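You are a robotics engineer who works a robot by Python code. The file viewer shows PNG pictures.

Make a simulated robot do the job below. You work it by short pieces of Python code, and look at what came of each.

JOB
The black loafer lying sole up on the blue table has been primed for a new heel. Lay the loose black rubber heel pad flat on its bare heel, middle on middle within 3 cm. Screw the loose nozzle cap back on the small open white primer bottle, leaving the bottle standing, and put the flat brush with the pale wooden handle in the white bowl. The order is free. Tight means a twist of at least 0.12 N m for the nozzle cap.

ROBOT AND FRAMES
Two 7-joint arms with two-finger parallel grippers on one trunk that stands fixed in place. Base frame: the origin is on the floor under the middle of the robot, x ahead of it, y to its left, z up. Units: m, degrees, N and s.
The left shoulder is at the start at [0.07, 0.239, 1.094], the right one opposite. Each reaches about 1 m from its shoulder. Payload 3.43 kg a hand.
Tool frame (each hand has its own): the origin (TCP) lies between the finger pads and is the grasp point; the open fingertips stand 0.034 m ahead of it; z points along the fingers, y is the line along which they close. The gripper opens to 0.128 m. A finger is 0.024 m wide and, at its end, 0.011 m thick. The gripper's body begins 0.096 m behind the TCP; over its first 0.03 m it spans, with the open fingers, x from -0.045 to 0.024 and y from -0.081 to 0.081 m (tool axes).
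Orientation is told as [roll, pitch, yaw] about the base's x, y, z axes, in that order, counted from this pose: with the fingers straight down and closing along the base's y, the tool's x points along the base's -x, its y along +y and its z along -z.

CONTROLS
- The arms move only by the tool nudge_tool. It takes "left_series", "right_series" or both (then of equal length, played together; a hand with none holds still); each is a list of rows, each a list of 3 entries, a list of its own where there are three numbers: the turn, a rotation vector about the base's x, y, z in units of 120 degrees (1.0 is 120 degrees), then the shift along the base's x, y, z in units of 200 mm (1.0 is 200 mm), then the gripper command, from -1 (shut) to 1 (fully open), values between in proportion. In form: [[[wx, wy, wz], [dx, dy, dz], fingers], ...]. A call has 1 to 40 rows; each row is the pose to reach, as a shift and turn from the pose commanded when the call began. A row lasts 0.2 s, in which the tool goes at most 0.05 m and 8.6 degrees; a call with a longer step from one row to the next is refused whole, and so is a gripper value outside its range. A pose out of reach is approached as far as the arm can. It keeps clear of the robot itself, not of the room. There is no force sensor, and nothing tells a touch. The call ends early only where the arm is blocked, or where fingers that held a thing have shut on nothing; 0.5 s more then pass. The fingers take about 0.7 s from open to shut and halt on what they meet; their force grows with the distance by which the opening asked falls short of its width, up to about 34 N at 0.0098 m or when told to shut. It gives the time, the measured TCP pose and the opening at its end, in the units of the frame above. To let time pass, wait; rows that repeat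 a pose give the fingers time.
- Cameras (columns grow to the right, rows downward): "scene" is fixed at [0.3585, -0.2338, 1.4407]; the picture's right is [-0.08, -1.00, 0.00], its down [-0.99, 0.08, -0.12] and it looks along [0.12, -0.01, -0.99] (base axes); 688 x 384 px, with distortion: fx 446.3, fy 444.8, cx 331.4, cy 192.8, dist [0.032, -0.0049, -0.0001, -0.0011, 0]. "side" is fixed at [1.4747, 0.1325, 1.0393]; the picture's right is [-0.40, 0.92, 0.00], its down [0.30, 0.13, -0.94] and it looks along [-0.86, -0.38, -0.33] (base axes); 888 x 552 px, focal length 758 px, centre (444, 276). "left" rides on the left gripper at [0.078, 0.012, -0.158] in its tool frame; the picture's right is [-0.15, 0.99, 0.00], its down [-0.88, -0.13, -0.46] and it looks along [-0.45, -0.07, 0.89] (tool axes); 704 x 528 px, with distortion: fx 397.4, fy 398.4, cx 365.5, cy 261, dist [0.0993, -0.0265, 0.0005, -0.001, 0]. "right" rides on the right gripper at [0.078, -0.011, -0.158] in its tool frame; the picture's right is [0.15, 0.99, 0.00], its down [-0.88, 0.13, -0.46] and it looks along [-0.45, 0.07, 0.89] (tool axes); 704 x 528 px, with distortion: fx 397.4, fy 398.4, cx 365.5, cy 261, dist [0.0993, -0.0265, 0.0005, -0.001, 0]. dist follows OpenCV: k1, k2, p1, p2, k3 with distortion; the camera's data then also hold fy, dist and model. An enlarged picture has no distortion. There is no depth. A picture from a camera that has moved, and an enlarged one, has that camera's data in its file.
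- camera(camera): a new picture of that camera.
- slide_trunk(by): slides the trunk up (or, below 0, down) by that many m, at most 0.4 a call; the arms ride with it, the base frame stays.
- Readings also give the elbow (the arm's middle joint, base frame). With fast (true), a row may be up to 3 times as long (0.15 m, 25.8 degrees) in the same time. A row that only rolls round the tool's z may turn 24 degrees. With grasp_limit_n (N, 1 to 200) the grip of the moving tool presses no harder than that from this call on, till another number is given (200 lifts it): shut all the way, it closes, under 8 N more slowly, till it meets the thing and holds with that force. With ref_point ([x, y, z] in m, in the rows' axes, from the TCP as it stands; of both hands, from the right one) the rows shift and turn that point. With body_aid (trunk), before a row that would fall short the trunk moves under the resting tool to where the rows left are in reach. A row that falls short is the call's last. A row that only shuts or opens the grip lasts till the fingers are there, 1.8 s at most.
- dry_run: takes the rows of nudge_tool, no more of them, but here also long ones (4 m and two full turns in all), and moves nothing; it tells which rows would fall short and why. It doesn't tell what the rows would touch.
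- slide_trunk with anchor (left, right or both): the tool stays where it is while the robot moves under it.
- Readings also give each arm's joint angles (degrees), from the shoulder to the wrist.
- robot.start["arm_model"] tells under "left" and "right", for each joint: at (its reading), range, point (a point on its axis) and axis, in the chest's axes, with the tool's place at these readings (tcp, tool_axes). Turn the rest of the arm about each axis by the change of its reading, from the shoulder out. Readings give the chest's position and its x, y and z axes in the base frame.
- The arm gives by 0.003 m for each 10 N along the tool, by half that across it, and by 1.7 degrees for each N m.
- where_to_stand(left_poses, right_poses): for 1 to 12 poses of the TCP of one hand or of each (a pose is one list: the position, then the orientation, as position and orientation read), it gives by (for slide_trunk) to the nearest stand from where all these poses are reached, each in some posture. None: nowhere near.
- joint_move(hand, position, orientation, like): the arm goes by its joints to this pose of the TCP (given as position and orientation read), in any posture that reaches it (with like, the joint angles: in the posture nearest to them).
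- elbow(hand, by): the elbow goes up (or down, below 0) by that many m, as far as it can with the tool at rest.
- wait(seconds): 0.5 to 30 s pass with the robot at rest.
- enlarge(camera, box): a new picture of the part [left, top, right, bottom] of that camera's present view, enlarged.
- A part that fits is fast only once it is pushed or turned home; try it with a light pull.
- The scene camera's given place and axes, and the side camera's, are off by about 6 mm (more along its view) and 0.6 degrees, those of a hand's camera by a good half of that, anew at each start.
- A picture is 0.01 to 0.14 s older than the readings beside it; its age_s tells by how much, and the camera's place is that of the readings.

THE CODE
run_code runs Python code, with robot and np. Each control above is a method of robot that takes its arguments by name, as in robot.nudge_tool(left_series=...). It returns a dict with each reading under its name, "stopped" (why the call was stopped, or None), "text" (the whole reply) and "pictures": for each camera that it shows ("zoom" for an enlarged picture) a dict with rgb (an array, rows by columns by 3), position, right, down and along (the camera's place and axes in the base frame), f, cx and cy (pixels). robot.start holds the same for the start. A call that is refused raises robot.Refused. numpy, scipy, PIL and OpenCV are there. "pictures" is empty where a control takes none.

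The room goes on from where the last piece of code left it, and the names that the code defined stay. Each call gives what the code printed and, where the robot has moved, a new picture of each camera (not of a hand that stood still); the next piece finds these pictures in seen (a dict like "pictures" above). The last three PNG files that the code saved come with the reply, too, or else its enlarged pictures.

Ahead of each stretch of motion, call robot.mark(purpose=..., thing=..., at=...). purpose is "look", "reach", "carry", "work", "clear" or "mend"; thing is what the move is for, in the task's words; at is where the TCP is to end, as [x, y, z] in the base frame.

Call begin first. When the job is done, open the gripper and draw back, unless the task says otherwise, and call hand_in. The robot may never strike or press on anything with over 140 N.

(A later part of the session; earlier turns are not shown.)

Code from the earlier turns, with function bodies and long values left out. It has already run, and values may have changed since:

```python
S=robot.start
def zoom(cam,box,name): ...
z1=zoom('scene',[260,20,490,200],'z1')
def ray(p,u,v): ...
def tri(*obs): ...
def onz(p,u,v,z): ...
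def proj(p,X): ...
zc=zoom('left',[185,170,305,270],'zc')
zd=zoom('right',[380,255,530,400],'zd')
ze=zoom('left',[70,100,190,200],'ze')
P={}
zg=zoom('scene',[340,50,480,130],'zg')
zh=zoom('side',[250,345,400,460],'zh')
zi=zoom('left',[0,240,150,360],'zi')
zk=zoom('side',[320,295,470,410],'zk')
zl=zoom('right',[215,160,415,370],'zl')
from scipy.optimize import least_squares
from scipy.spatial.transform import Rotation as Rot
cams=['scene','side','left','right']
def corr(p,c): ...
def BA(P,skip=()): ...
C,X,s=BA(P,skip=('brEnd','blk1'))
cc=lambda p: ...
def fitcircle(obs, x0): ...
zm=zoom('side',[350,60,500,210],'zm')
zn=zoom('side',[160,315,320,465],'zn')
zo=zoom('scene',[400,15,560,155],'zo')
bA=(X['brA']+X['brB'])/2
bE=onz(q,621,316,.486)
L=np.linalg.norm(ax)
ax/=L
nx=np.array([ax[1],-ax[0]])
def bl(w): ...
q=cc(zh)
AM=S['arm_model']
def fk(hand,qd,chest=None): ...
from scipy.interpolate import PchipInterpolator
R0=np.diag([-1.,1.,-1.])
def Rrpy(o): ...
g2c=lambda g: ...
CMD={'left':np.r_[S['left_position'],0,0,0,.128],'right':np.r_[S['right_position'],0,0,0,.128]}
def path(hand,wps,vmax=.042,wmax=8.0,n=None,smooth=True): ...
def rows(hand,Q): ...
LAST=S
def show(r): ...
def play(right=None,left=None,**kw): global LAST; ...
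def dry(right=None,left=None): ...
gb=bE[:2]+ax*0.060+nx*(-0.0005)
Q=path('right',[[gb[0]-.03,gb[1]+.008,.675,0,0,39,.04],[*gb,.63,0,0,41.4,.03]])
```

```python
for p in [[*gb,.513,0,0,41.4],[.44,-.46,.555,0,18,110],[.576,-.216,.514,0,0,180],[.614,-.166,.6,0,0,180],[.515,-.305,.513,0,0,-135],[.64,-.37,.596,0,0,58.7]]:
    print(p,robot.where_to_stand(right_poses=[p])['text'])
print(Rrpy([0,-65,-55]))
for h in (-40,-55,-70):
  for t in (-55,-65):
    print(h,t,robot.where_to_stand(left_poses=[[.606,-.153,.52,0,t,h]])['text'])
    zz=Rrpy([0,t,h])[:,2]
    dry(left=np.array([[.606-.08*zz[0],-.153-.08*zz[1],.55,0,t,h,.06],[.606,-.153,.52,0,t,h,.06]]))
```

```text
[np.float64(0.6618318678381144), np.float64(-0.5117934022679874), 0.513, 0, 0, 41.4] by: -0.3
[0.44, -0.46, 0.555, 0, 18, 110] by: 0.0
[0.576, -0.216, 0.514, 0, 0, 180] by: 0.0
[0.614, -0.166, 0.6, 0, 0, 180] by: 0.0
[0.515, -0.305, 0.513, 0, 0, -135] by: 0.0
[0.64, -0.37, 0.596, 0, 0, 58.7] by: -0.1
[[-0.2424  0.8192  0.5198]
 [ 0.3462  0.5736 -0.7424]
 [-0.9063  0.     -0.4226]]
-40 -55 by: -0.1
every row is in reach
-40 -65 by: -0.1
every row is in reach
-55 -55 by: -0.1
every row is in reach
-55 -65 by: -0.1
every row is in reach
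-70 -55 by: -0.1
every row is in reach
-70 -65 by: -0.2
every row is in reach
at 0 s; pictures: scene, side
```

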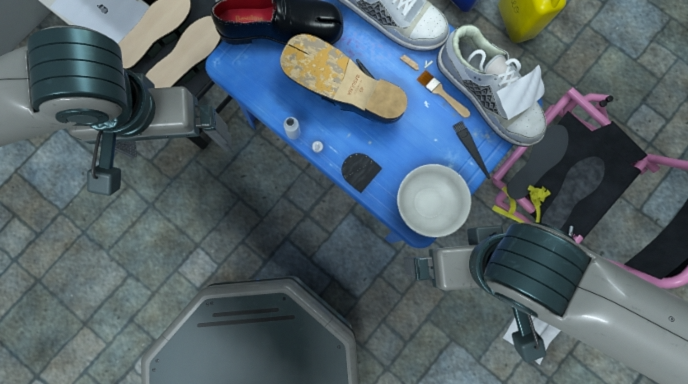

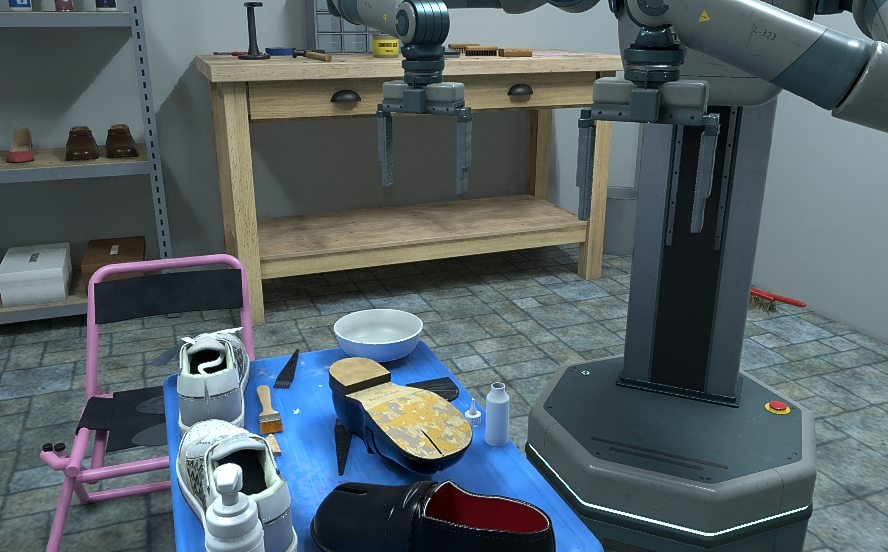

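```python
robot.mark(purpose='reach',thing='flat brush with the pale wooden handle',at=[float(gb[0]),float(gb[1]),0.5135])
r=robot.slide_trunk(by=-0.12)
CMD['right'][2]-=.12;CMD['left'][2]-=.12
show(r)
Q=path('right',[[gb[0]-.06,gb[1]+.008,.648,0,0,37,.04],[gb[0]-.008,gb[1]+.001,.62,0,0,41.4,.03],[*gb,.575,0,0,41.4,.03]])
print(Q)
r=play(right=Q)
```

```text
right [0.3187, -0.4145, 0.6637] [0.0, 0.3, 0.1] 0.1281 [7.1, 89.5, -23.1, 144.1, 76.7, -81.1, 55.2] cmd [ 0.3193 -0.4141  0.6631  0.      0.      0.      0.128 ]
left [0.5213, -0.0199, 0.697] [0.0, 0.1, 0.1] 0.128 [67.2, 11.6, -67.8, 105.7, 71.7, -111.7, 86.2] cmd [ 0.5213 -0.0186  0.6975  0.      0.      0.      0.128 ]
clock 2.1 stopped None chest [0.0035, -0.0018, 0.9739]
[[ 0.3356 -0.4213  0.6631  0.      0.      2.6476  0.1216]
 [ 0.3685 -0.4352  0.6628  0.      0.      7.7976  0.1092]
 [ 0.4054 -0.4496  0.662   0.      0.     13.281   0.096 ]
 [ 0.4427 -0.4629  0.6607  0.      0.     18.4969  0.0835]
 [ 0.4804 -0.475   0.6588  0.      0.     23.4288  0.0718]
 [ 0.5184 -0.4857  0.6563  0.      0.     28.0609  0.0608]
 [ 0.5568 -0.495   0.653   0.      0.     32.3793  0.0507]
 [ 0.5954 -0.5027  0.6488  0.      0.     36.3727  0.0414]
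 [ 0.6328 -0.5082  0.6378  0.      0.     39.8872  0.0334]
 [ 0.6575 -0.5113  0.6091  0.      0.     41.4     0.03  ]
 [ 0.6615 -0.5118  0.5849  0.      0.     41.4     0.03  ]
 [ 0.6618 -0.5118  0.575   0.      0.     41.4     0.03  ]]
right [0.6595, -0.5118, 0.5769] [0.1, 0.0, 41.5] 0.0301 [50.4, 47.5, -41.7, 70.1, 60.1, -95.7, -31.5] cmd [ 0.6618 -0.5118  0.575   0.      0.     41.4     0.03  ]
left [0.5212, -0.0195, 0.6969] [0.0, 0.1, 0.1] 0.128 [67.2, 11.6, -67.7, 106.0, 71.8, -111.8, 86.4] cmd [ 0.5213 -0.0186  0.6975  0.      0.      0.      0.128 ]
clock 5.7 stopped None chest [0.0051, -0.0016, 0.9736]
at 6 s; pictures: scene, right, left, side
```

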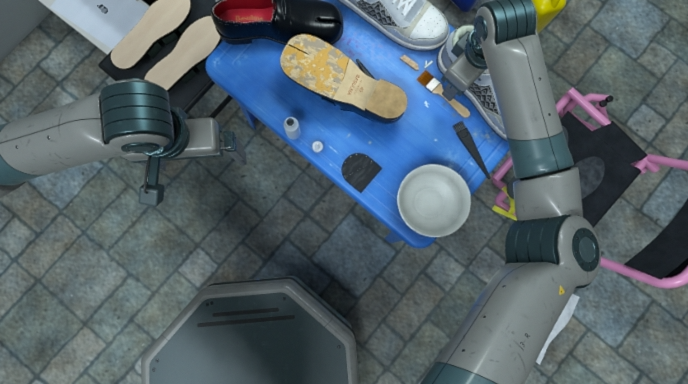

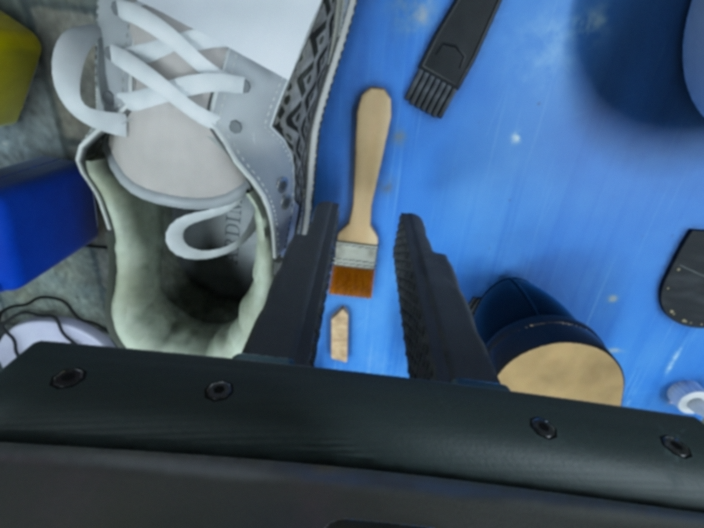

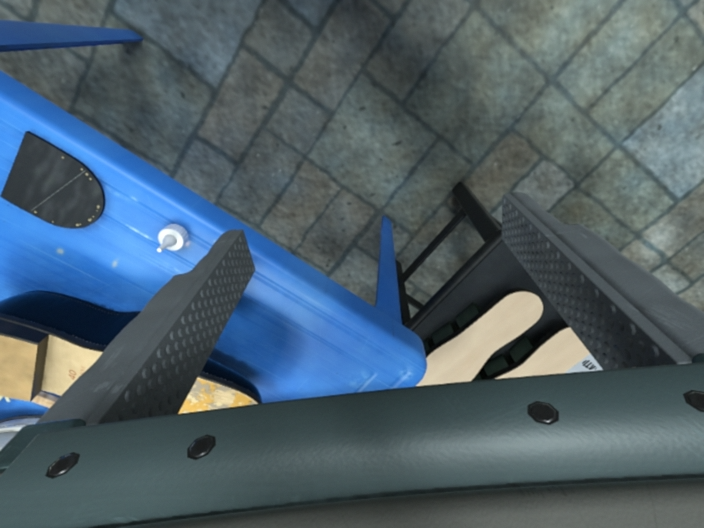

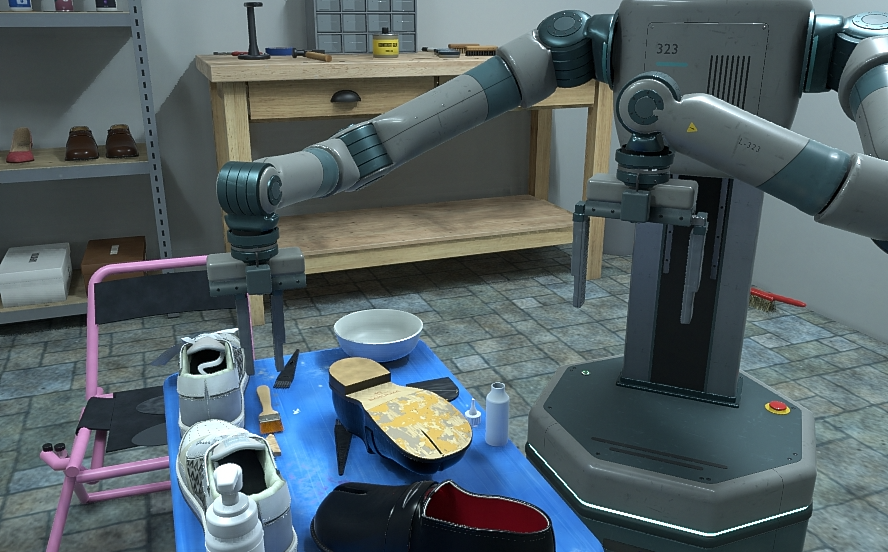

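```python
r1=dict(seen['right']);r1['cam']='right'
zp=zoom('right',[300,60,560,310],'zp');zp['cam']='right'
zq=zoom('side',[210,330,330,440],'zq');zq['cam']='side'
for k in ('w1','brA','brB','ferA'): print(k,proj(cc(zp),X[k]))
print(proj(cc(zp),bE),proj(cc(zp),[*gb,.485]))
def pose(r,h): return np.array(r[h+'_position']),Rrpy(r[h+'_orientation'])
p,R=pose(LAST,'right')
for sx in (-1,1):
  for sy in (-1,1):
    w=p+R@[sx*.012,sy*.015,.034];print(sx,sy,w,proj(cc(zp),w),proj(cc(zq),w))
```

```text
w1 [521.4748 166.9777]
brA [129.5298 489.4468]
brB [220.2741 498.0323]
ferA [143.5729 382.0533]
[238.965   65.4661] [209.1091 277.1356]
-1 -1 [ 0.6784 -0.515   0.5429] [147.7542 381.0195] [372.6733 213.1205]
-1 1 [ 0.6585 -0.4926  0.5429] [267.6341 396.9962] [478.1747 199.1637]
1 -1 [ 0.6604 -0.5309  0.5429] [158.8828 288.5127] [365.9597 177.9278]
1 1 [ 0.6405 -0.5085  0.5429] [285.0791 306.2529] [469.5004 164.5072]
at 6 s; pictures: zp.png, zq.png
```

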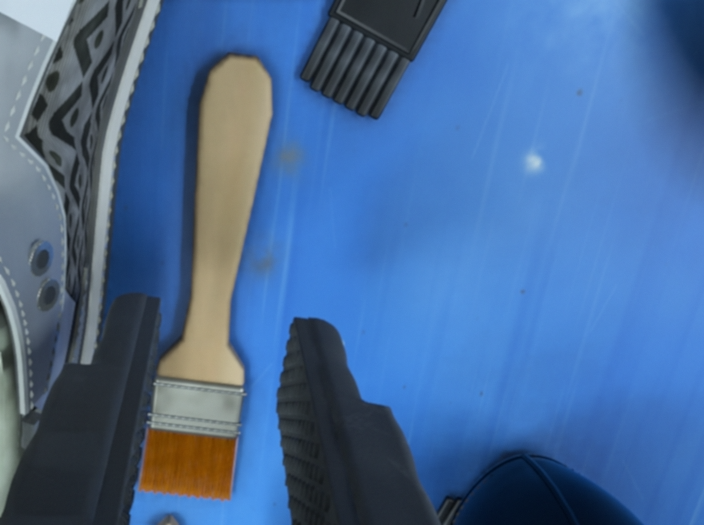

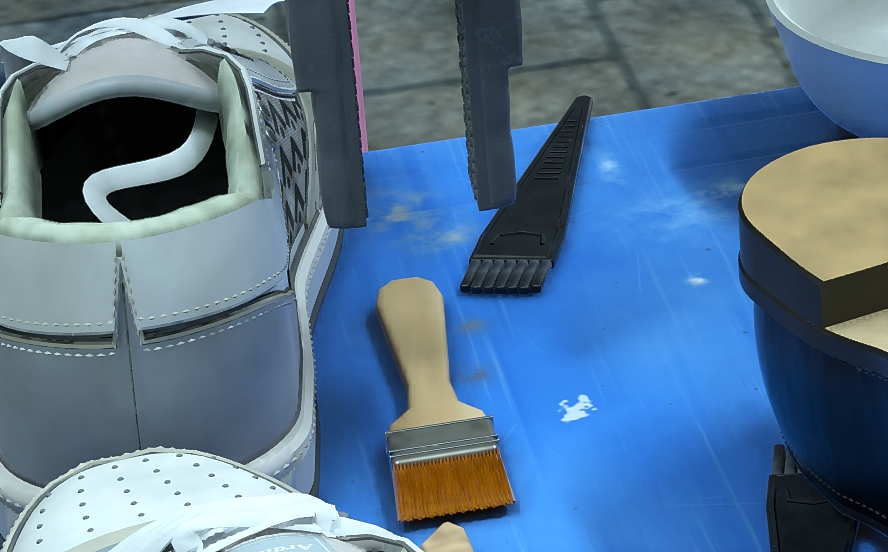

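```python
Q=path('right',[[*gb,.5135,0,0,41.4,.03]],vmax=.025)
g=Q[-1].copy();g[6]=0
Q=np.vstack([Q,Q[-1],g])
r=play(right=Q,grasp_limit_n=20)
zq=zoom('side',[210,350,330,460],'zq');zq['cam']='side'
zp=zoom('right',[250,60,510,330],'zp');zp['cam']='right'
```

```text
right [0.6616, -0.5114, 0.5146] [0.3, 0.2, 41.6] 0.0133 [47.5, 44.7, -42.4, 64.1, 58.1, -89.5, -34.4] cmd [ 0.6618 -0.5118  0.5135  0.      0.     41.4     0.    ]
left [0.5212, -0.0196, 0.6969] [0.0, 0.1, 0.1] 0.128 [67.2, 11.6, -67.8, 105.9, 71.8, -111.8, 86.4] cmd [ 0.5213 -0.0186  0.6975  0.      0.      0.      0.128 ]
clock 8.5 stopped None chest [0.0049, -0.0015, 0.9736]
at 8 s; pictures: scene, right, side, zq.png, zp.png
```

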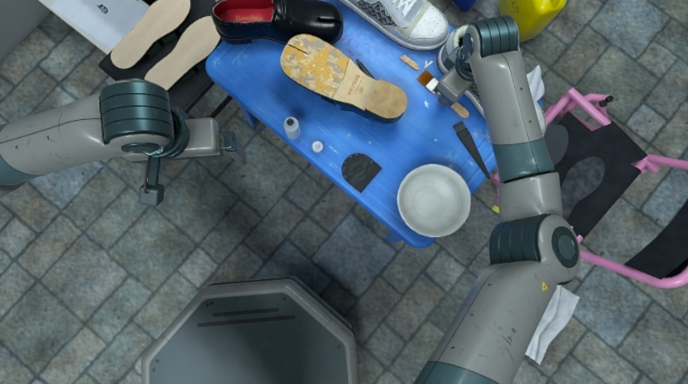

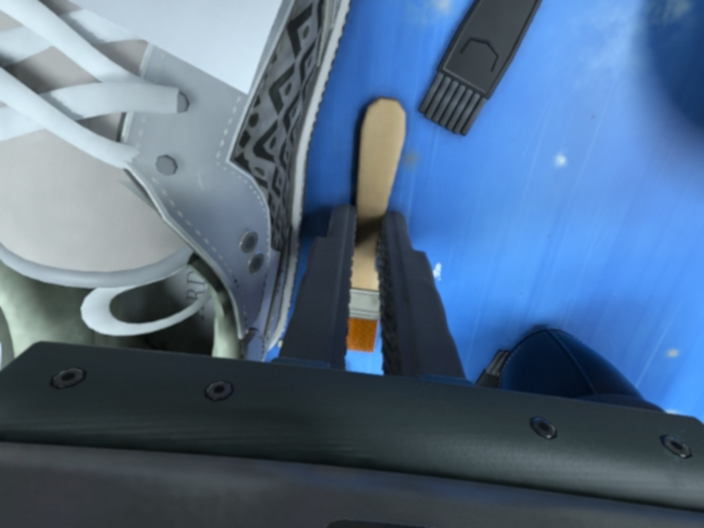

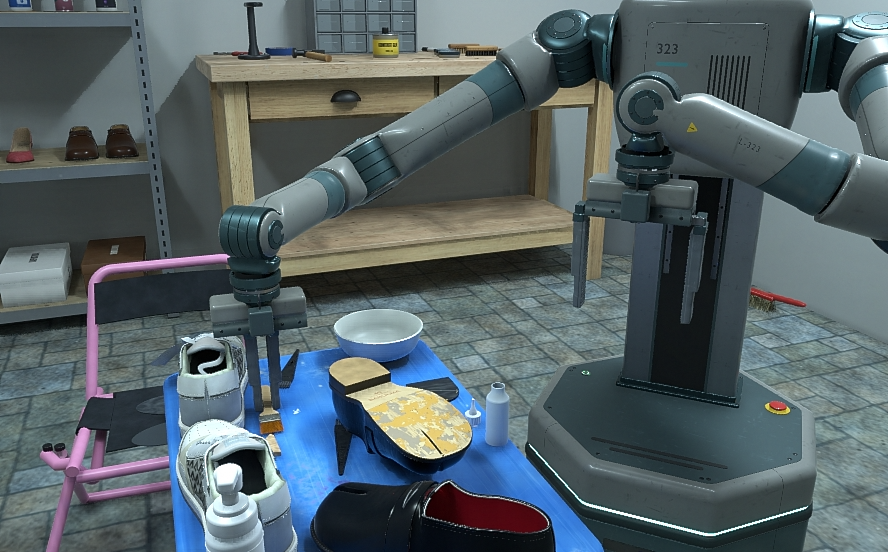

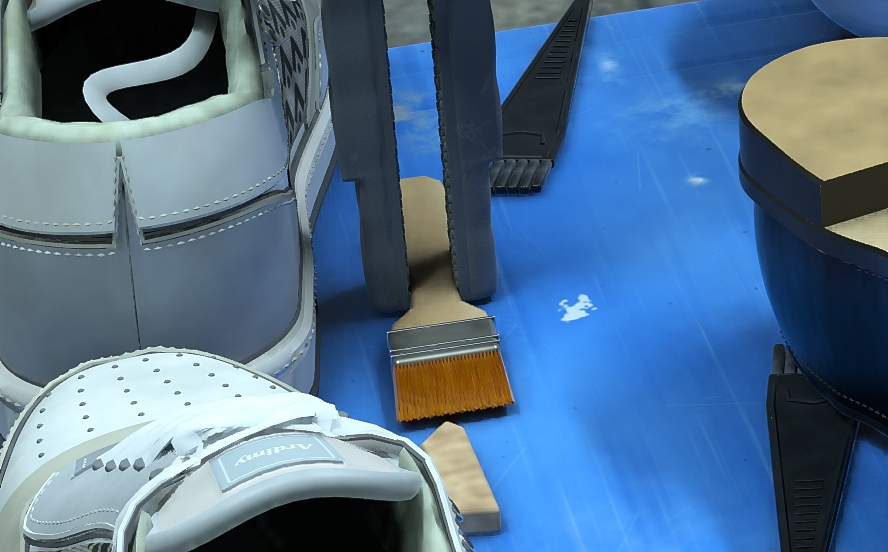

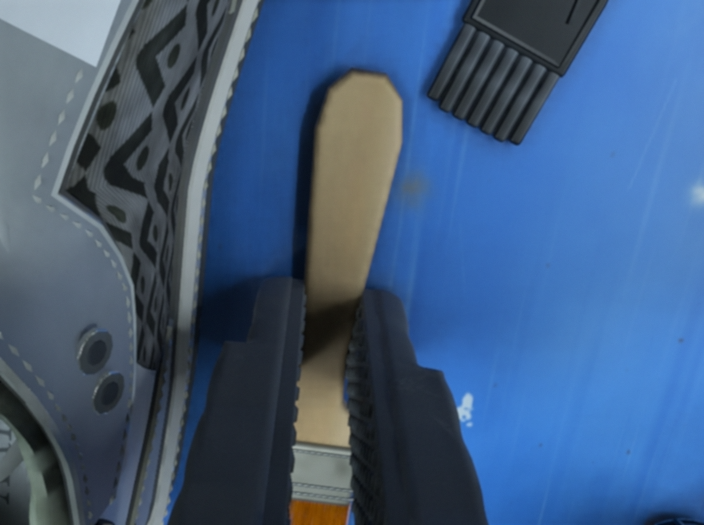

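```python
BC=np.array([0.4343,-0.4455])
q=cc(zk)
# outer profile: for silhouette rays, closest radial distance at each height
prof=[]
for z in (.485,.49,.495,.5,.505,.51,.52,.53):
    prof.append((z,round(min(np.linalg.norm(onz(q,u,v,z)[:2]-BC) for u,v in [(165,205),(185,250),(205,277),(235,297),(565,195),(548,240),(525,270),(490,295),(440,314),(370,322)]),4)))
print(prof)
yawB=110;o=[0,17,yawB];R=Rrpy(o);hd=np.array([np.cos(np.radians(yawB)),np.sin(np.radians(yawB))])
tipw=np.r_[BC+hd*.050,.4995]
TB=tipw-R@np.array([-.080,0,.0345]);print(TB,TB+R@np.array([.062,0,.0345]))
robot.mark(purpose='carry',thing='flat brush into the white bowl',at=TB.tolist())
Q=path('right',[[gb[0]-.003,gb[1]+.002,.57,0,0,41.4,0],[gb[0]-.04,gb[1]+.008,.625,0,1,48,0],[TB[0]+.05,TB[1]-.012,.628,0,13,96,0],[TB[0],TB[1],TB[2]+.03,*o,0]])
print(Q)
r=play(right=Q)
zq=zoom('side',[320,270,450,380],'zq');zq['cam']='side'
```

```text
[(0.485, np.float64(0.0402)), (0.49, np.float64(0.0505)), (0.495, np.float64(0.0594)), (0.5, np.float64(0.0643)), (0.505, np.float64(0.0664)), (0.51, np.float64(0.0697)), (0.52, np.float64(0.0715)), (0.53, np.float64(0.0777))]
[ 0.4399 -0.4609  0.5559] [ 0.4636 -0.5261  0.541 ]
[[  0.6615  -0.5114   0.5321   0.       0.      41.4      0.    ]
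 [  0.6589  -0.5098   0.5691   0.       0.      41.4      0.    ]
 [  0.6428  -0.507    0.6065   0.       0.3586  43.8902   0.    ]
 [  0.6127  -0.502    0.6255   0.       1.411   50.255    0.    ]
 [  0.5882  -0.4969   0.6265   0.       3.0751  57.9339   0.    ]
 [  0.5682  -0.4922   0.6272   0.       4.9324  65.5686   0.    ]
 [  0.5499  -0.4877   0.6276   0.       6.886   73.1794   0.    ]
 [  0.5316  -0.4832   0.6278   0.       8.8952  80.7757   0.    ]
 [  0.5121  -0.4783   0.628    0.      10.9354  88.3638   0.    ]
 [  0.4901  -0.473    0.628    0.      12.9862  95.9489   0.    ]
 [  0.4641  -0.4667   0.6116   0.      15.1064 103.5149   0.    ]
 [  0.447   -0.4626   0.5932   0.      16.4498 108.1268   0.    ]
 [  0.4399  -0.4609   0.5859   0.      17.     110.       0.    ]]
right [0.4401, -0.4609, 0.5882] [-0.1, 16.8, 110.1] 0.0133 [33.8, 70.9, -52.2, 126.9, 52.6, -95.2, -59.5] cmd [  0.4399  -0.4609   0.5859   0.      17.     110.       0.    ]
left [0.5212, -0.0195, 0.6969] [0.0, 0.1, 0.1] 0.128 [67.2, 11.7, -67.8, 105.8, 71.7, -111.7, 86.3] cmd [ 0.5213 -0.0186  0.6975  0.      0.      0.      0.128 ]
clock 11.5 stopped None chest [0.0039, -0.0006, 0.9736]
at 11 s; pictures: scene, right, side, zq.png
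```

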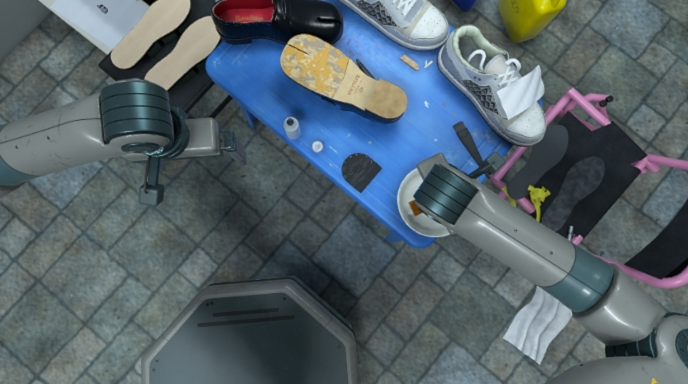

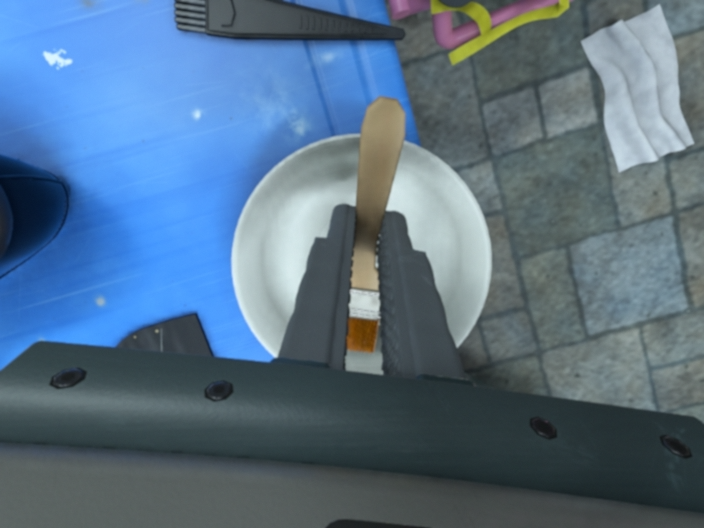

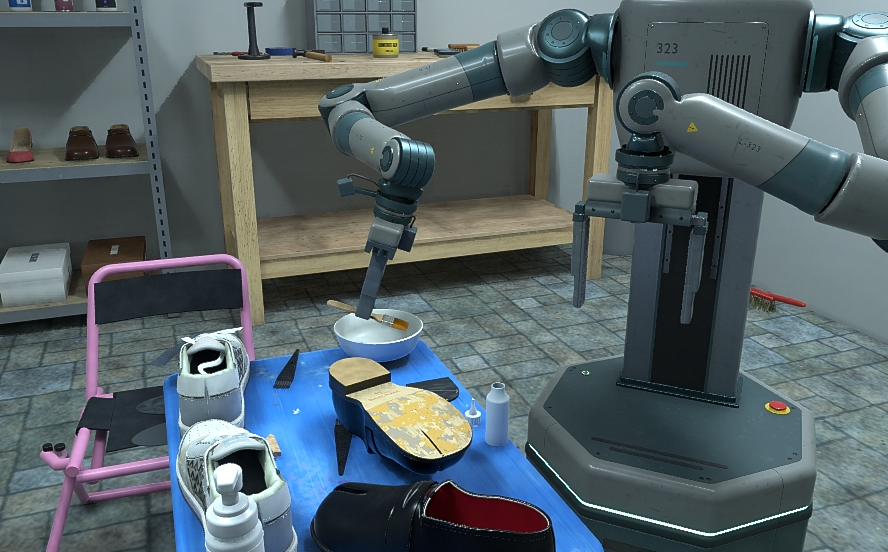

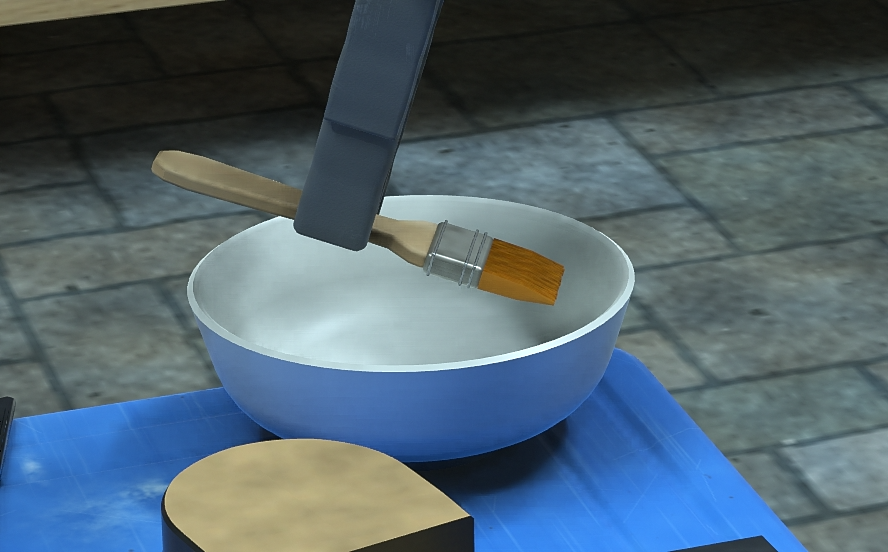

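```python
TB2=TB+np.r_[hd*.004,-.0035]
robot.mark(purpose='carry',thing='flat brush into the white bowl',at=TB2.tolist())
Q=path('right',[[*TB2,*o,0]],vmax=.018)
g=Q[-1].copy();g[6]=.036
Q=np.vstack([Q,Q[-1],g])
r=play(right=Q)
zq=zoom('side',[320,270,450,380],'zq');zq['cam']='side'
```

```text
right [0.4373, -0.457, 0.5552] [0.0, 16.6, 110.1] 0.0366 [31.2, 69.3, -54.0, 124.9, 49.0, -92.4, -58.9] cmd [  0.4385  -0.4572   0.5524   0.      17.     110.       0.036 ]
left [0.5213, -0.0195, 0.6967] [0.1, 0.1, 0.1] 0.128 [67.2, 11.7, -67.8, 105.8, 71.7, -111.7, 86.3] cmd [ 0.5213 -0.0186  0.6975  0.      0.      0.      0.128 ]
clock 12.9 stopped None chest [0.004, -0.0006, 0.9736]
at 13 s; pictures: scene, right, side, zq.png
```

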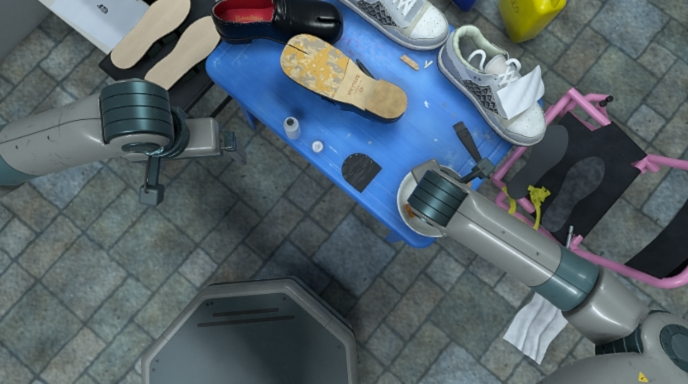

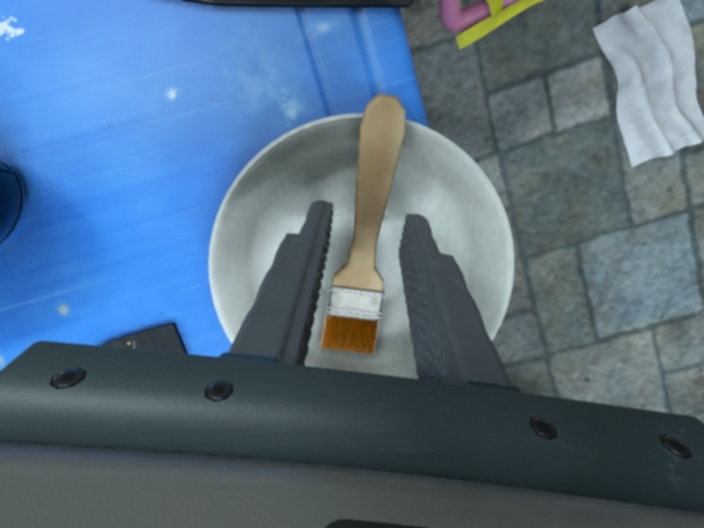

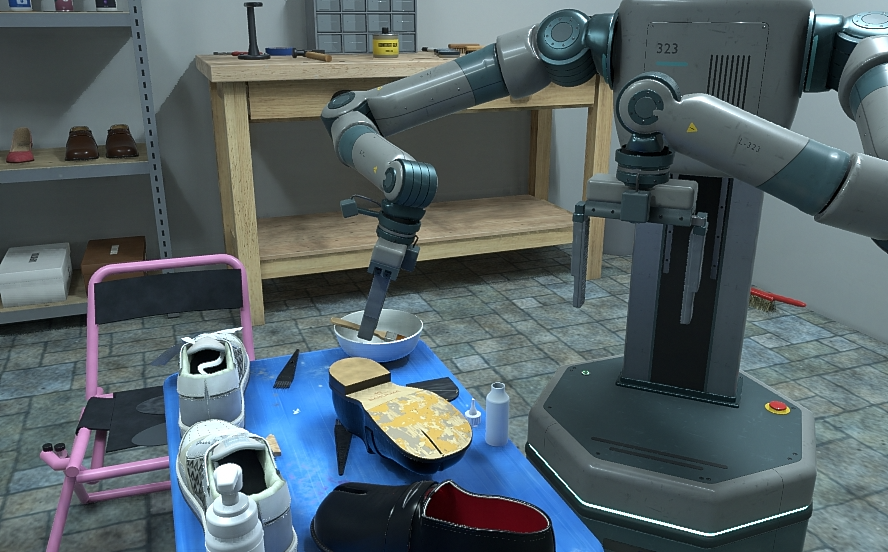

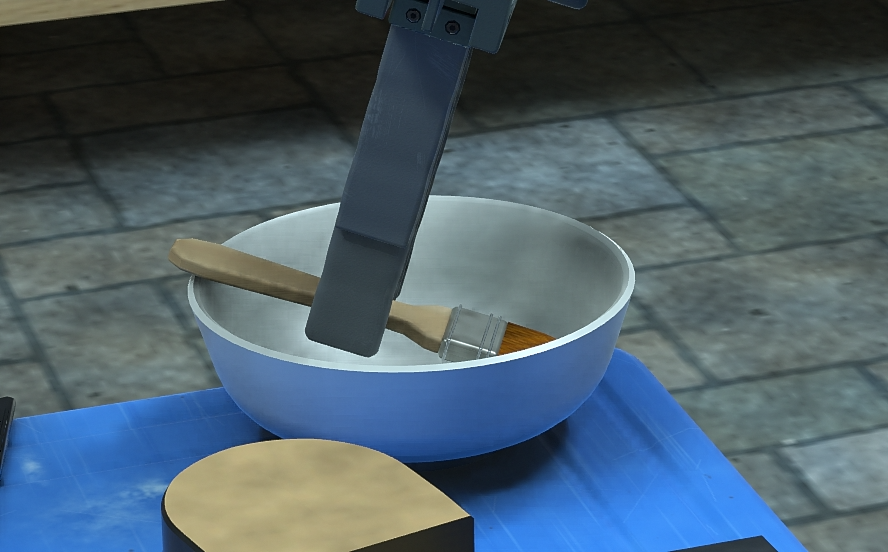

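```python
CAP=np.array([0.5761,-0.2162]);BOT=np.array([0.6141,-0.1661])
print('loafer edge',[np.round(onz(cc(z1),u,v,.53)[:2]-BOT,3) for u,v in [(145,90),(160,118),(200,143),(240,165)]])
oL=[0,-65,-55];RL=Rrpy(oL)
TL=np.r_[BOT,.514]-RL[:,2]*.012
hL=np.array([np.cos(np.radians(-55)),np.sin(np.radians(-55)),0])
TLpre=TL-hL*.065+[0,0,.015]
print(TL,TLpre)
c=CMD['right']
QR=path('right',[[c[0]-.002,c[1]+.012,.60,0,15,112,.038],[c[0]+.04,c[1]+.075,.622,0,9,140,.042],[CAP[0]-.015,CAP[1]-.025,.595,0,0,205,.044],[*CAP,.562,0,0,215,.044]])
QL=path('left',[[*TLpre,*oL,.056]],n=len(QR))
print(QR)
d=dry(right=QR,left=QL)
if 'every row' in d['text']:
    robot.mark(purpose='reach',thing='nozzle cap (right hand) and primer bottle (left hand)',at=[*CAP.tolist(),.514])
    r=play(right=QR,left=QL)
    zq=zoom('side',[430,350,560,460],'zq');zq['cam']='side'
    zp=zoom('right',[260,150,480,370],'zp');zp['cam']='right'
    zr=zoom('left',[250,160,480,390],'zr');zr['cam']='left'
```

```text
loafer edge [array([0.141, 0.012]), array([ 0.111, -0.001]), array([ 0.082, -0.039]), array([ 0.056, -0.077])]
[ 0.6079 -0.1572  0.5191] [ 0.5706 -0.1039  0.5341]
[[  0.4373  -0.4541   0.5697   0.      16.4141 110.2677   0.0366]
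 [  0.4368  -0.4427   0.6022   0.      14.6768 112.5812   0.0383]
 [  0.4465  -0.4241   0.6134   0.      12.6304 119.7637   0.0399]
 [  0.4584  -0.4088   0.6185   0.      11.2057 127.1073   0.0409]
 [  0.4703  -0.3938   0.6213   0.       9.9357 134.4796   0.0416]
 [  0.4811  -0.3781   0.622    0.       8.6752 141.8533   0.0421]
 [  0.4909  -0.3621   0.6215   0.       7.3307 149.2123   0.0425]
 [  0.5003  -0.3464   0.6205   0.       5.9458 156.5638   0.0428]
 [  0.5093  -0.331    0.6188   0.       4.5782 163.9186   0.0431]
 [  0.5182  -0.3155   0.6163   0.       3.2856 171.2868   0.0434]
 [  0.5272  -0.2998   0.6132   0.       2.1264 178.6771   0.0436]
 [  0.5363  -0.2839   0.6092   0.       1.1605 186.095    0.0438]
 [  0.5457  -0.2675   0.6043   0.       0.4498 193.5416   0.0439]
 [  0.5556  -0.2505   0.5985   0.       0.0573 201.0114   0.044 ]
 [  0.5662  -0.2327   0.5873   0.       0.     208.4917   0.044 ]
 [  0.5732  -0.221    0.5693   0.       0.     213.1298   0.044 ]
 [  0.5761  -0.2162   0.562    0.       0.     215.       0.044 ]]
every row is in reach
right [0.5753, -0.2166, 0.5651] [0.1, 0.0, -145.1] 0.0421 [55.7, 38.9, -67.2, 103.4, 64.3, -95.3, -157.0] cmd [  0.5761  -0.2162   0.562    0.       0.     215.       0.044 ]
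left [0.5709, -0.1038, 0.5345] [-0.6, -64.9, -54.5] 0.0573 [50.6, 25.2, -93.5, 103.0, -7.4, -30.0, 66.2] cmd [  0.5706  -0.1039   0.5341   0.     -65.     -55.       0.056 ]
clock 17.6 stopped None chest [0.0045, -0.0002, 0.9732]
at 18 s; pictures: scene, right, left, side, zq.png, zp.png, zr.png
```

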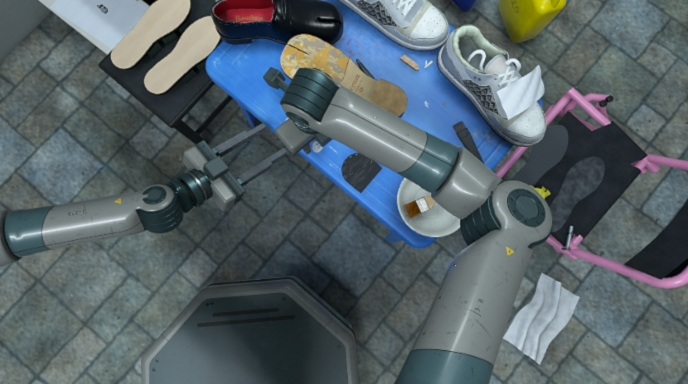

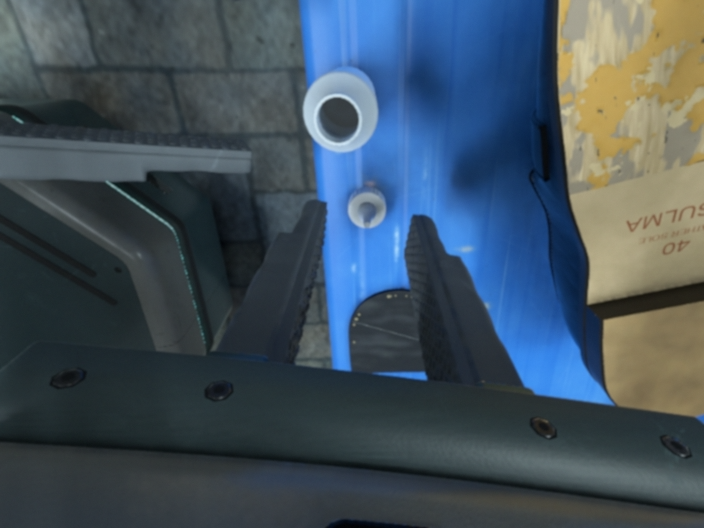

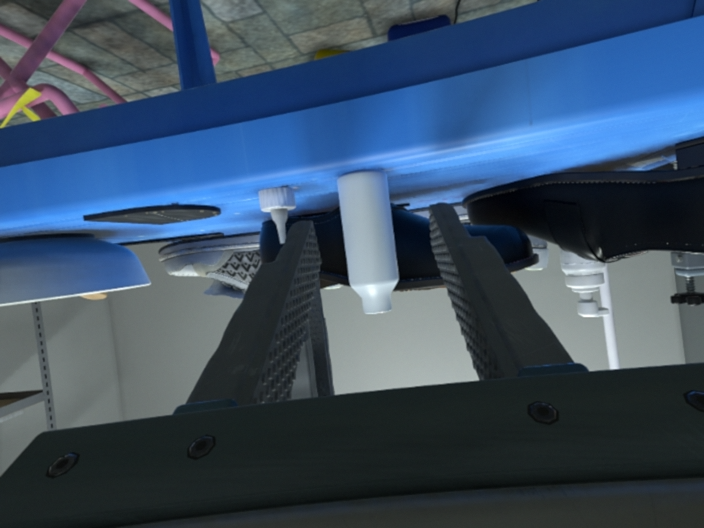

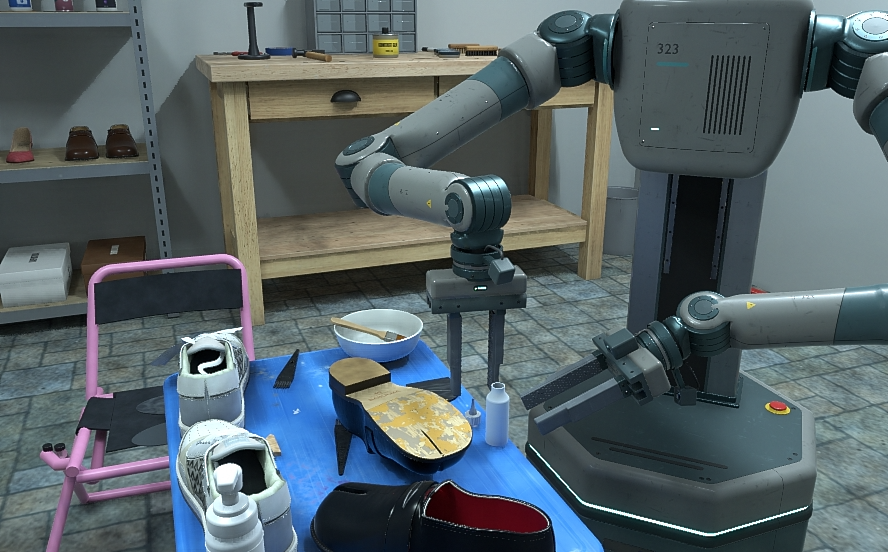

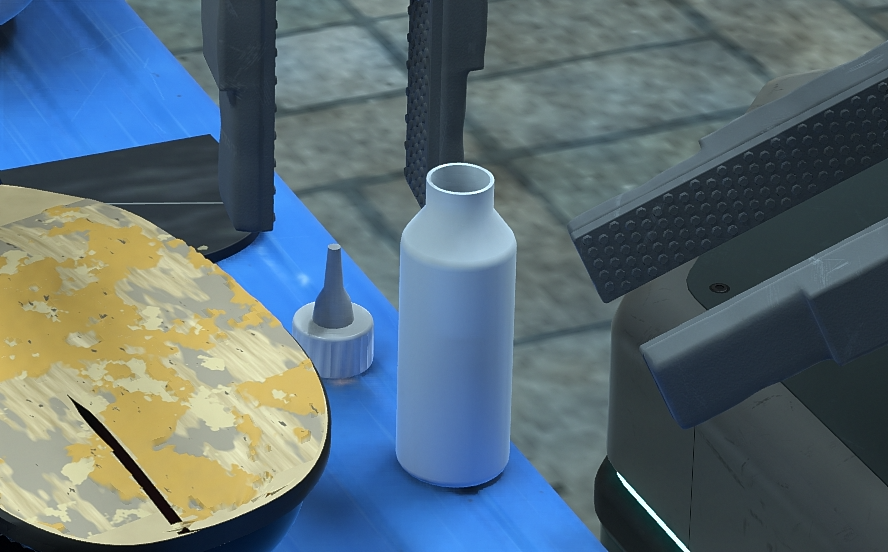

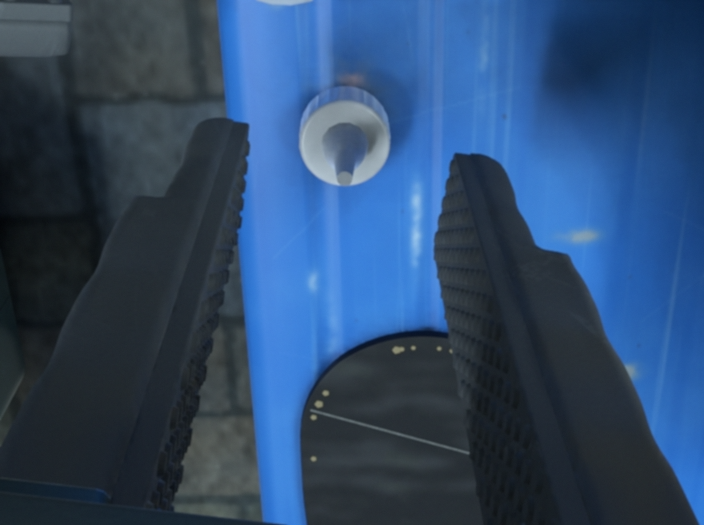

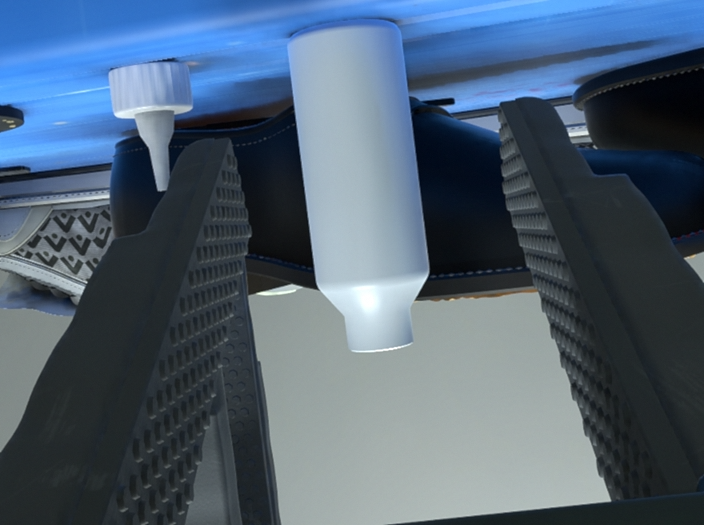

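```python
r2=dict(seen['right']);r2['cam']='right'
zp2,zr2,zq2=zp,zr,zq
for p_,k,uv in [(zp,'captip',(344.5,178)),(zp,'dot2',(319,404)),(zp,'dot1',(313.5,458)),(zp,'dot4',(398,350)),(r2,'mouth',(338.5,118.5)),(zr,'captip',(162.5,190)),(zr,'mouth',(381,346))]:
    print(k,proj(cc(p_),X[k]),proj(p_,X[k]),uv,p_['f'])
p,R=pose(LAST,'right')
for sx in (-1,1):
  for sy in (-1,1):
    w=p+R@[sx*.012,sy*.021,.034];print(sx,sy,w,proj(cc(zp),w),proj(cc(zq),w))
p,R=pose(LAST,'left')
for sx in (-1,1):
  for sy in (-1,1):
    w=p+R@[sx*.012,sy*.02865,.034];print(sx,sy,w,proj(cc(zr),w),proj(cc(zq),w))
print(fk('right',LAST['right_joint angles'],LAST)[0],fk('left',LAST['left_joint angles'],LAST)[0])
zs=zoom('right',[290,55,410,175],'zs');zs['cam']='right'
zt=zoom('side',[435,345,515,435],'zt');zt['cam']='side'
```

```text
captip [340.6391 156.9498] [342.3236 158.3402] (344.5, 178) 957.0
dot2 [313.5053 389.0479] [314.6838 390.9677] (319, 404) 957.0
dot1 [308.0136 444.3683] [309.1451 446.4205] (313.5, 458) 957.0
dot4 [393.3935 333.7554] [394.8257 335.5091] (398, 350) 957.0
mouth [336.3128 104.4389] [337.3053 104.6107] (338.5, 118.5) 397.4
captip [162.4312 173.8128] [162.9328 169.9277] (162.5, 190) 916.7
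mouth [381.1698 328.0739] [380.4306 322.1588] (381, 346) 916.7
-1 -1 [ 0.5535 -0.2063  0.5311] [237.092  223.1269] [396.6375 170.3799]
-1 1 [ 0.5775 -0.2407  0.5311] [424.563  248.4304] [253.8472 182.8194]
1 -1 [ 0.5732 -0.1926  0.5311] [248.2882 119.8041] [417.4559 209.4265]
1 1 [ 0.5972 -0.227   0.5311] [445.6125 147.8365] [271.8397 222.4103]
-1 -1 [ 0.568  -0.1496  0.5311] [236.1429 217.6397] [568.5093 231.4204]
-1 1 [ 0.6149 -0.1168  0.5308] [483.6712 185.5593] [630.6116 334.672 ]
1 -1 [ 0.5621 -0.1413  0.5093] [214.4129 120.5155] [600.321  296.8663]
1 1 [ 0.609  -0.1085  0.5091] [475.065   84.8869] [663.5171 402.5897]
[ 0.5738 -0.2141  0.5675] [ 0.5689 -0.1034  0.5368]
at 18 s; pictures: zs.png, zt.png
```

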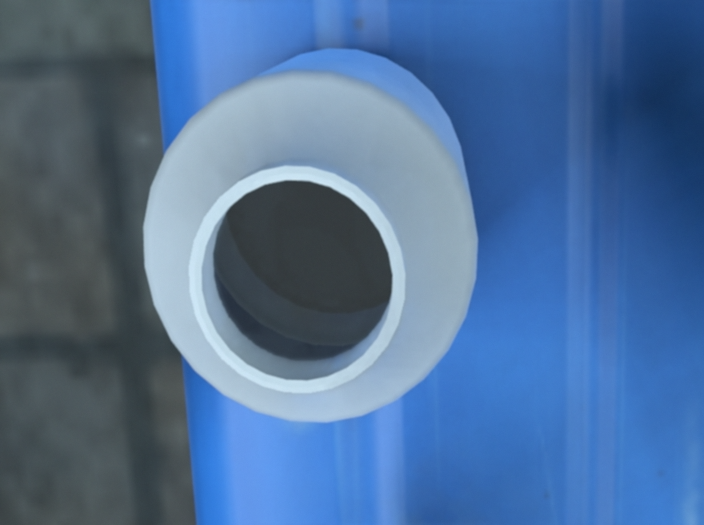

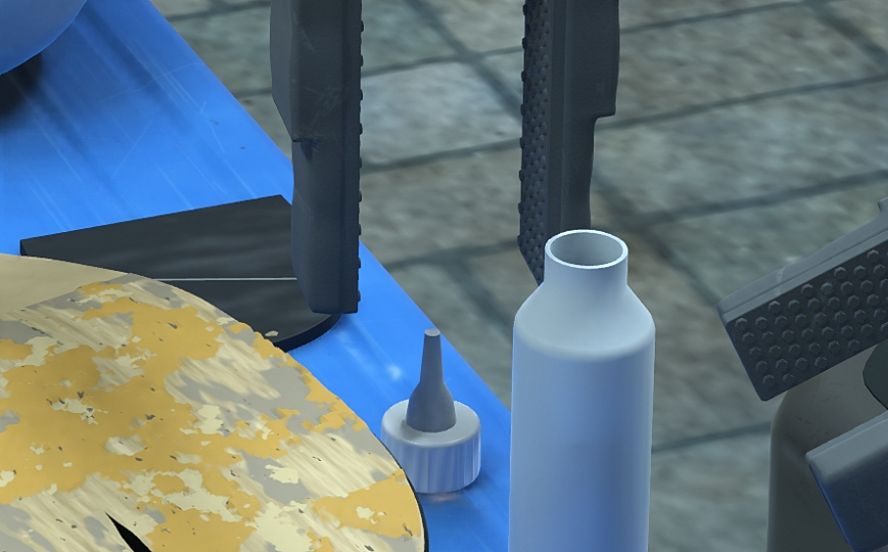

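```python
# full BA: fixed cams, hand-eye, per-shot hand pose noise, finger corners
shots={'R0':pose(S,'right'),'L0':pose(S,'left'),'R2':pose(LAST,'right'),'L2':pose(LAST,'left'),'R1':(np.array([0.6595,-0.5118,0.5769]),Rrpy([0.1,0,41.5]))}
for z in (zd,zl): z['shot']='R0'
for z in (zc,ze,zi): z['shot']='L0'
for z in (zp2,r2,zs): z['shot']='R2'
zr2['shot']='L2'; r1['shot']='R1'
P2={k:list(v) for k,v in P.items() if k not in('brEnd','blk1','ferB')}
P2['captip']+=[(zp2,344.5,178),(zr2,162.5,190)]
P2['mouth']+=[(zs,297.5,279),(zr2,381,346)]
P2['dot2']+=[(zp2,319,404)];P2['dot1']+=[(zp2,313.5,458)];P2['dot4']+=[(zp2,398,350)]
P2['w1']+=[(r1,516,138)];P2['brB']+=[(r1,370.5,297.5)]
# tool-fixed features: (shot, tool point, picture, u, v)
def fc(sx,sy,gap): return np.array([sx*.0115,sy*(gap/2+.001),.034])
F=[('R2',fc(1,-1,.0421),zp2,248,124),('R2',fc(1,1,.0421),zp2,455,153),('R2',fc(1,1,.0421),zt,357,312),('R2',fc(-1,-1,.0421),zt,519,248),
   ('L2',fc(1,-1,.0573),zr2,229,139),('L2',fc(1,1,.0573),zr2,499,102),('L2',fc(-1,-1,.0573),zq2,573,238),('L2',fc(1,-1,.0573),zq2,605,302)]
def BA2(P2,F,shots):
    keys=list(P2);sk=list(shots)
    sig={'scene':[.004,.004,.006]+[np.radians(.4)]*3,'side':[.004,.004,.006]+[np.radians(.4)]*3,'left':[.0025]*3+[np.radians(.3)]*3,'right':[.0025]*3+[np.radians(.3)]*3}
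    ss=np.array([.0008]*3+[np.radians(.15)]*3)
    def unpack(x):
        C={c:x[6*i:6*i+6] for i,c in enumerate(cams)}
        D={k:x[24+6*i:30+6*i] for i,k in enumerate(sk)}
        return C,D,x[24+6*len(sk):].reshape(-1,3)
    def cam(p,C,D):
        q=corr(p,C[p['cam']])
        if 'shot' in p:
            d=D[p['shot']];Rd=Rot.from_rotvec(d[3:]).as_matrix();t=shots[p['shot']][0]
            q['position']=t+d[:3]+Rd@(q['position']-t)
            for a in('right','down','along'): q[a]=Rd@q[a]
        return q
    def res(x):
        C,D,Xs=unpack(x);r=[]
        for k,Xk in zip(keys,Xs):
            for p,u,v in P2[k]: r+=list((proj(cam(p,C,D),Xk)-[u,v])/1.0)
        for sh,tp,p,u,v in F:
            d=D[sh];w=shots[sh][0]+d[:3]+Rot.from_rotvec(d[3:]).as_matrix()@shots[sh][1]@tp
            r+=list((proj(cam(p,C,D),w)-[u,v])/2.5)
        for c in cams: r+=list(C[c]/sig[c])
        for k in sk: r+=list(D[k]/ss)
        return np.array(r)
    X0=np.array([tri(*P2[k])[0] for k in keys])
    s=least_squares(res,np.r_[np.zeros(24+6*len(sk)),X0.ravel()],x_scale=.003)
    C,D,Xs=unpack(s.x);Xn=dict(zip(keys,Xs))
    for c in cams: print(c,C[c][:3],np.degrees(C[c][3:]))
    for k in sk: print(k,D[k][:3],np.degrees(D[k][3:]))
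    for k in keys: print(k,Xn[k],round(max(np.abs(proj(cam(p,C,D),Xn[k])-[u,v]).max() for p,u,v in P2[k]),1))
    n=2*sum(len(v) for v in P2.values());print(s.fun[n:n+2*len(F)]*2.5,s.cost)
    return C,D,Xn
C0,Xold=C,X
C,D,X=BA2(P2,F,shots)
```

```text
scene [-0.003   0.0025  0.0008] [ 0.145   0.0583 -0.0207]
side [-0.0009 -0.0015  0.0053] [ 0.0203  0.0027 -0.3452]
left [-0.0042 -0.0041  0.0031] [ 0.2238  0.0162 -0.3219]
right [ 0.0002 -0.0003 -0.0004] [ 0.033  -0.2391 -0.0967]
R0 [-0.0003  0.0003  0.0001] [0.0067 0.0201 0.0644]
L0 [0.0003 0.0002 0.    ] [-0.0192 -0.0401  0.1142]
R2 [0.0002 0.0001 0.0003] [ 0.0205  0.0604 -0.0651]
L2 [-0.0001 -0.0002  0.    ] [0.0376 0.0103 0.0227]
R1 [ 0.0001 -0.0004 -0.0004] [-0.0371 -0.0036  0.0101]
captip [ 0.573  -0.219   0.5161] 0.4
padA [ 0.465  -0.3043  0.4835] 1.0
padB [ 0.5155 -0.3549  0.4837] 0.6
dot1 [ 0.4887 -0.285   0.4842] 0.7
dot2 [ 0.505  -0.2723  0.4842] 0.3
dot3 [ 0.5331 -0.3326  0.4844] 0.2
dot4 [ 0.5352 -0.276   0.4842] 0.5
mouth [ 0.6107 -0.1688  0.5665] 0.4
heelFar [ 0.6879 -0.3587  0.5611] 0.6
heelNear [ 0.6276 -0.3223  0.5612] 1.4
sp1 [ 0.748  -0.4893  0.4828] 0.1
brA [ 0.7301 -0.4722  0.4829] 1.1
brB [ 0.7083 -0.4492  0.483 ] 0.6
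ferA [ 0.6974 -0.5005  0.4872] 1.0
blot [ 0.6518 -0.4672  0.4787] 0.8
w1 [ 0.5693 -0.4783  0.4795] 1.3
y1 [ 0.5756 -0.3339  0.48  ] 0.2
[ 0.002   0.757   0.2287  1.3085 -0.5854 -0.282   1.2509  1.0246 -1.7449
  0.1429 -0.2169  0.9178  0.6069  2.1443 -0.7446  1.2792] 20.605710026147875
at 18 s; pictures: none, as the robot has not moved
```

```python
CAP=X['captip'][:2].copy();BOT=X['mouth'][:2].copy()
tgt=[CAP[0]+.0006,CAP[1]+.0003,.5127,0,0,215,.044]
robot.mark(purpose='reach',thing='nozzle cap',at=[*CAP.tolist(),.5155])
Q=path('right',[tgt],vmax=.02)
g=Q[-1].copy();g[6]=0
Q=np.vstack([Q,Q[-1],g])
r=play(right=Q,grasp_limit_n=16)
zt=zoom('side',[435,345,515,435],'zt');zt['cam']='side'
zp=zoom('right',[300,170,440,310],'zp');zp['cam']='right'
zr=zoom('left',[220,160,400,330],'zr');zr['cam']='left'
```

```text
right [0.5719, -0.2187, 0.515] [0.2, 0.1, -145.1] 0.0224 [52.1, 38.5, -69.1, 100.2, 60.6, -90.4, -158.8] cmd [  0.5736  -0.2187   0.5127   0.       0.     215.       0.    ]
left [0.5709, -0.1037, 0.5345] [-0.6, -64.9, -54.5] 0.0573 [50.6, 25.3, -93.5, 103.0, -7.4, -30.0, 66.2] cmd [  0.5706  -0.1039   0.5341   0.     -65.     -55.       0.056 ]
clock 21.4 stopped None chest [0.0044, -0.0001, 0.9732]
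at 21 s; pictures: scene, right, side, zt.png, zp.png, zr.png
```

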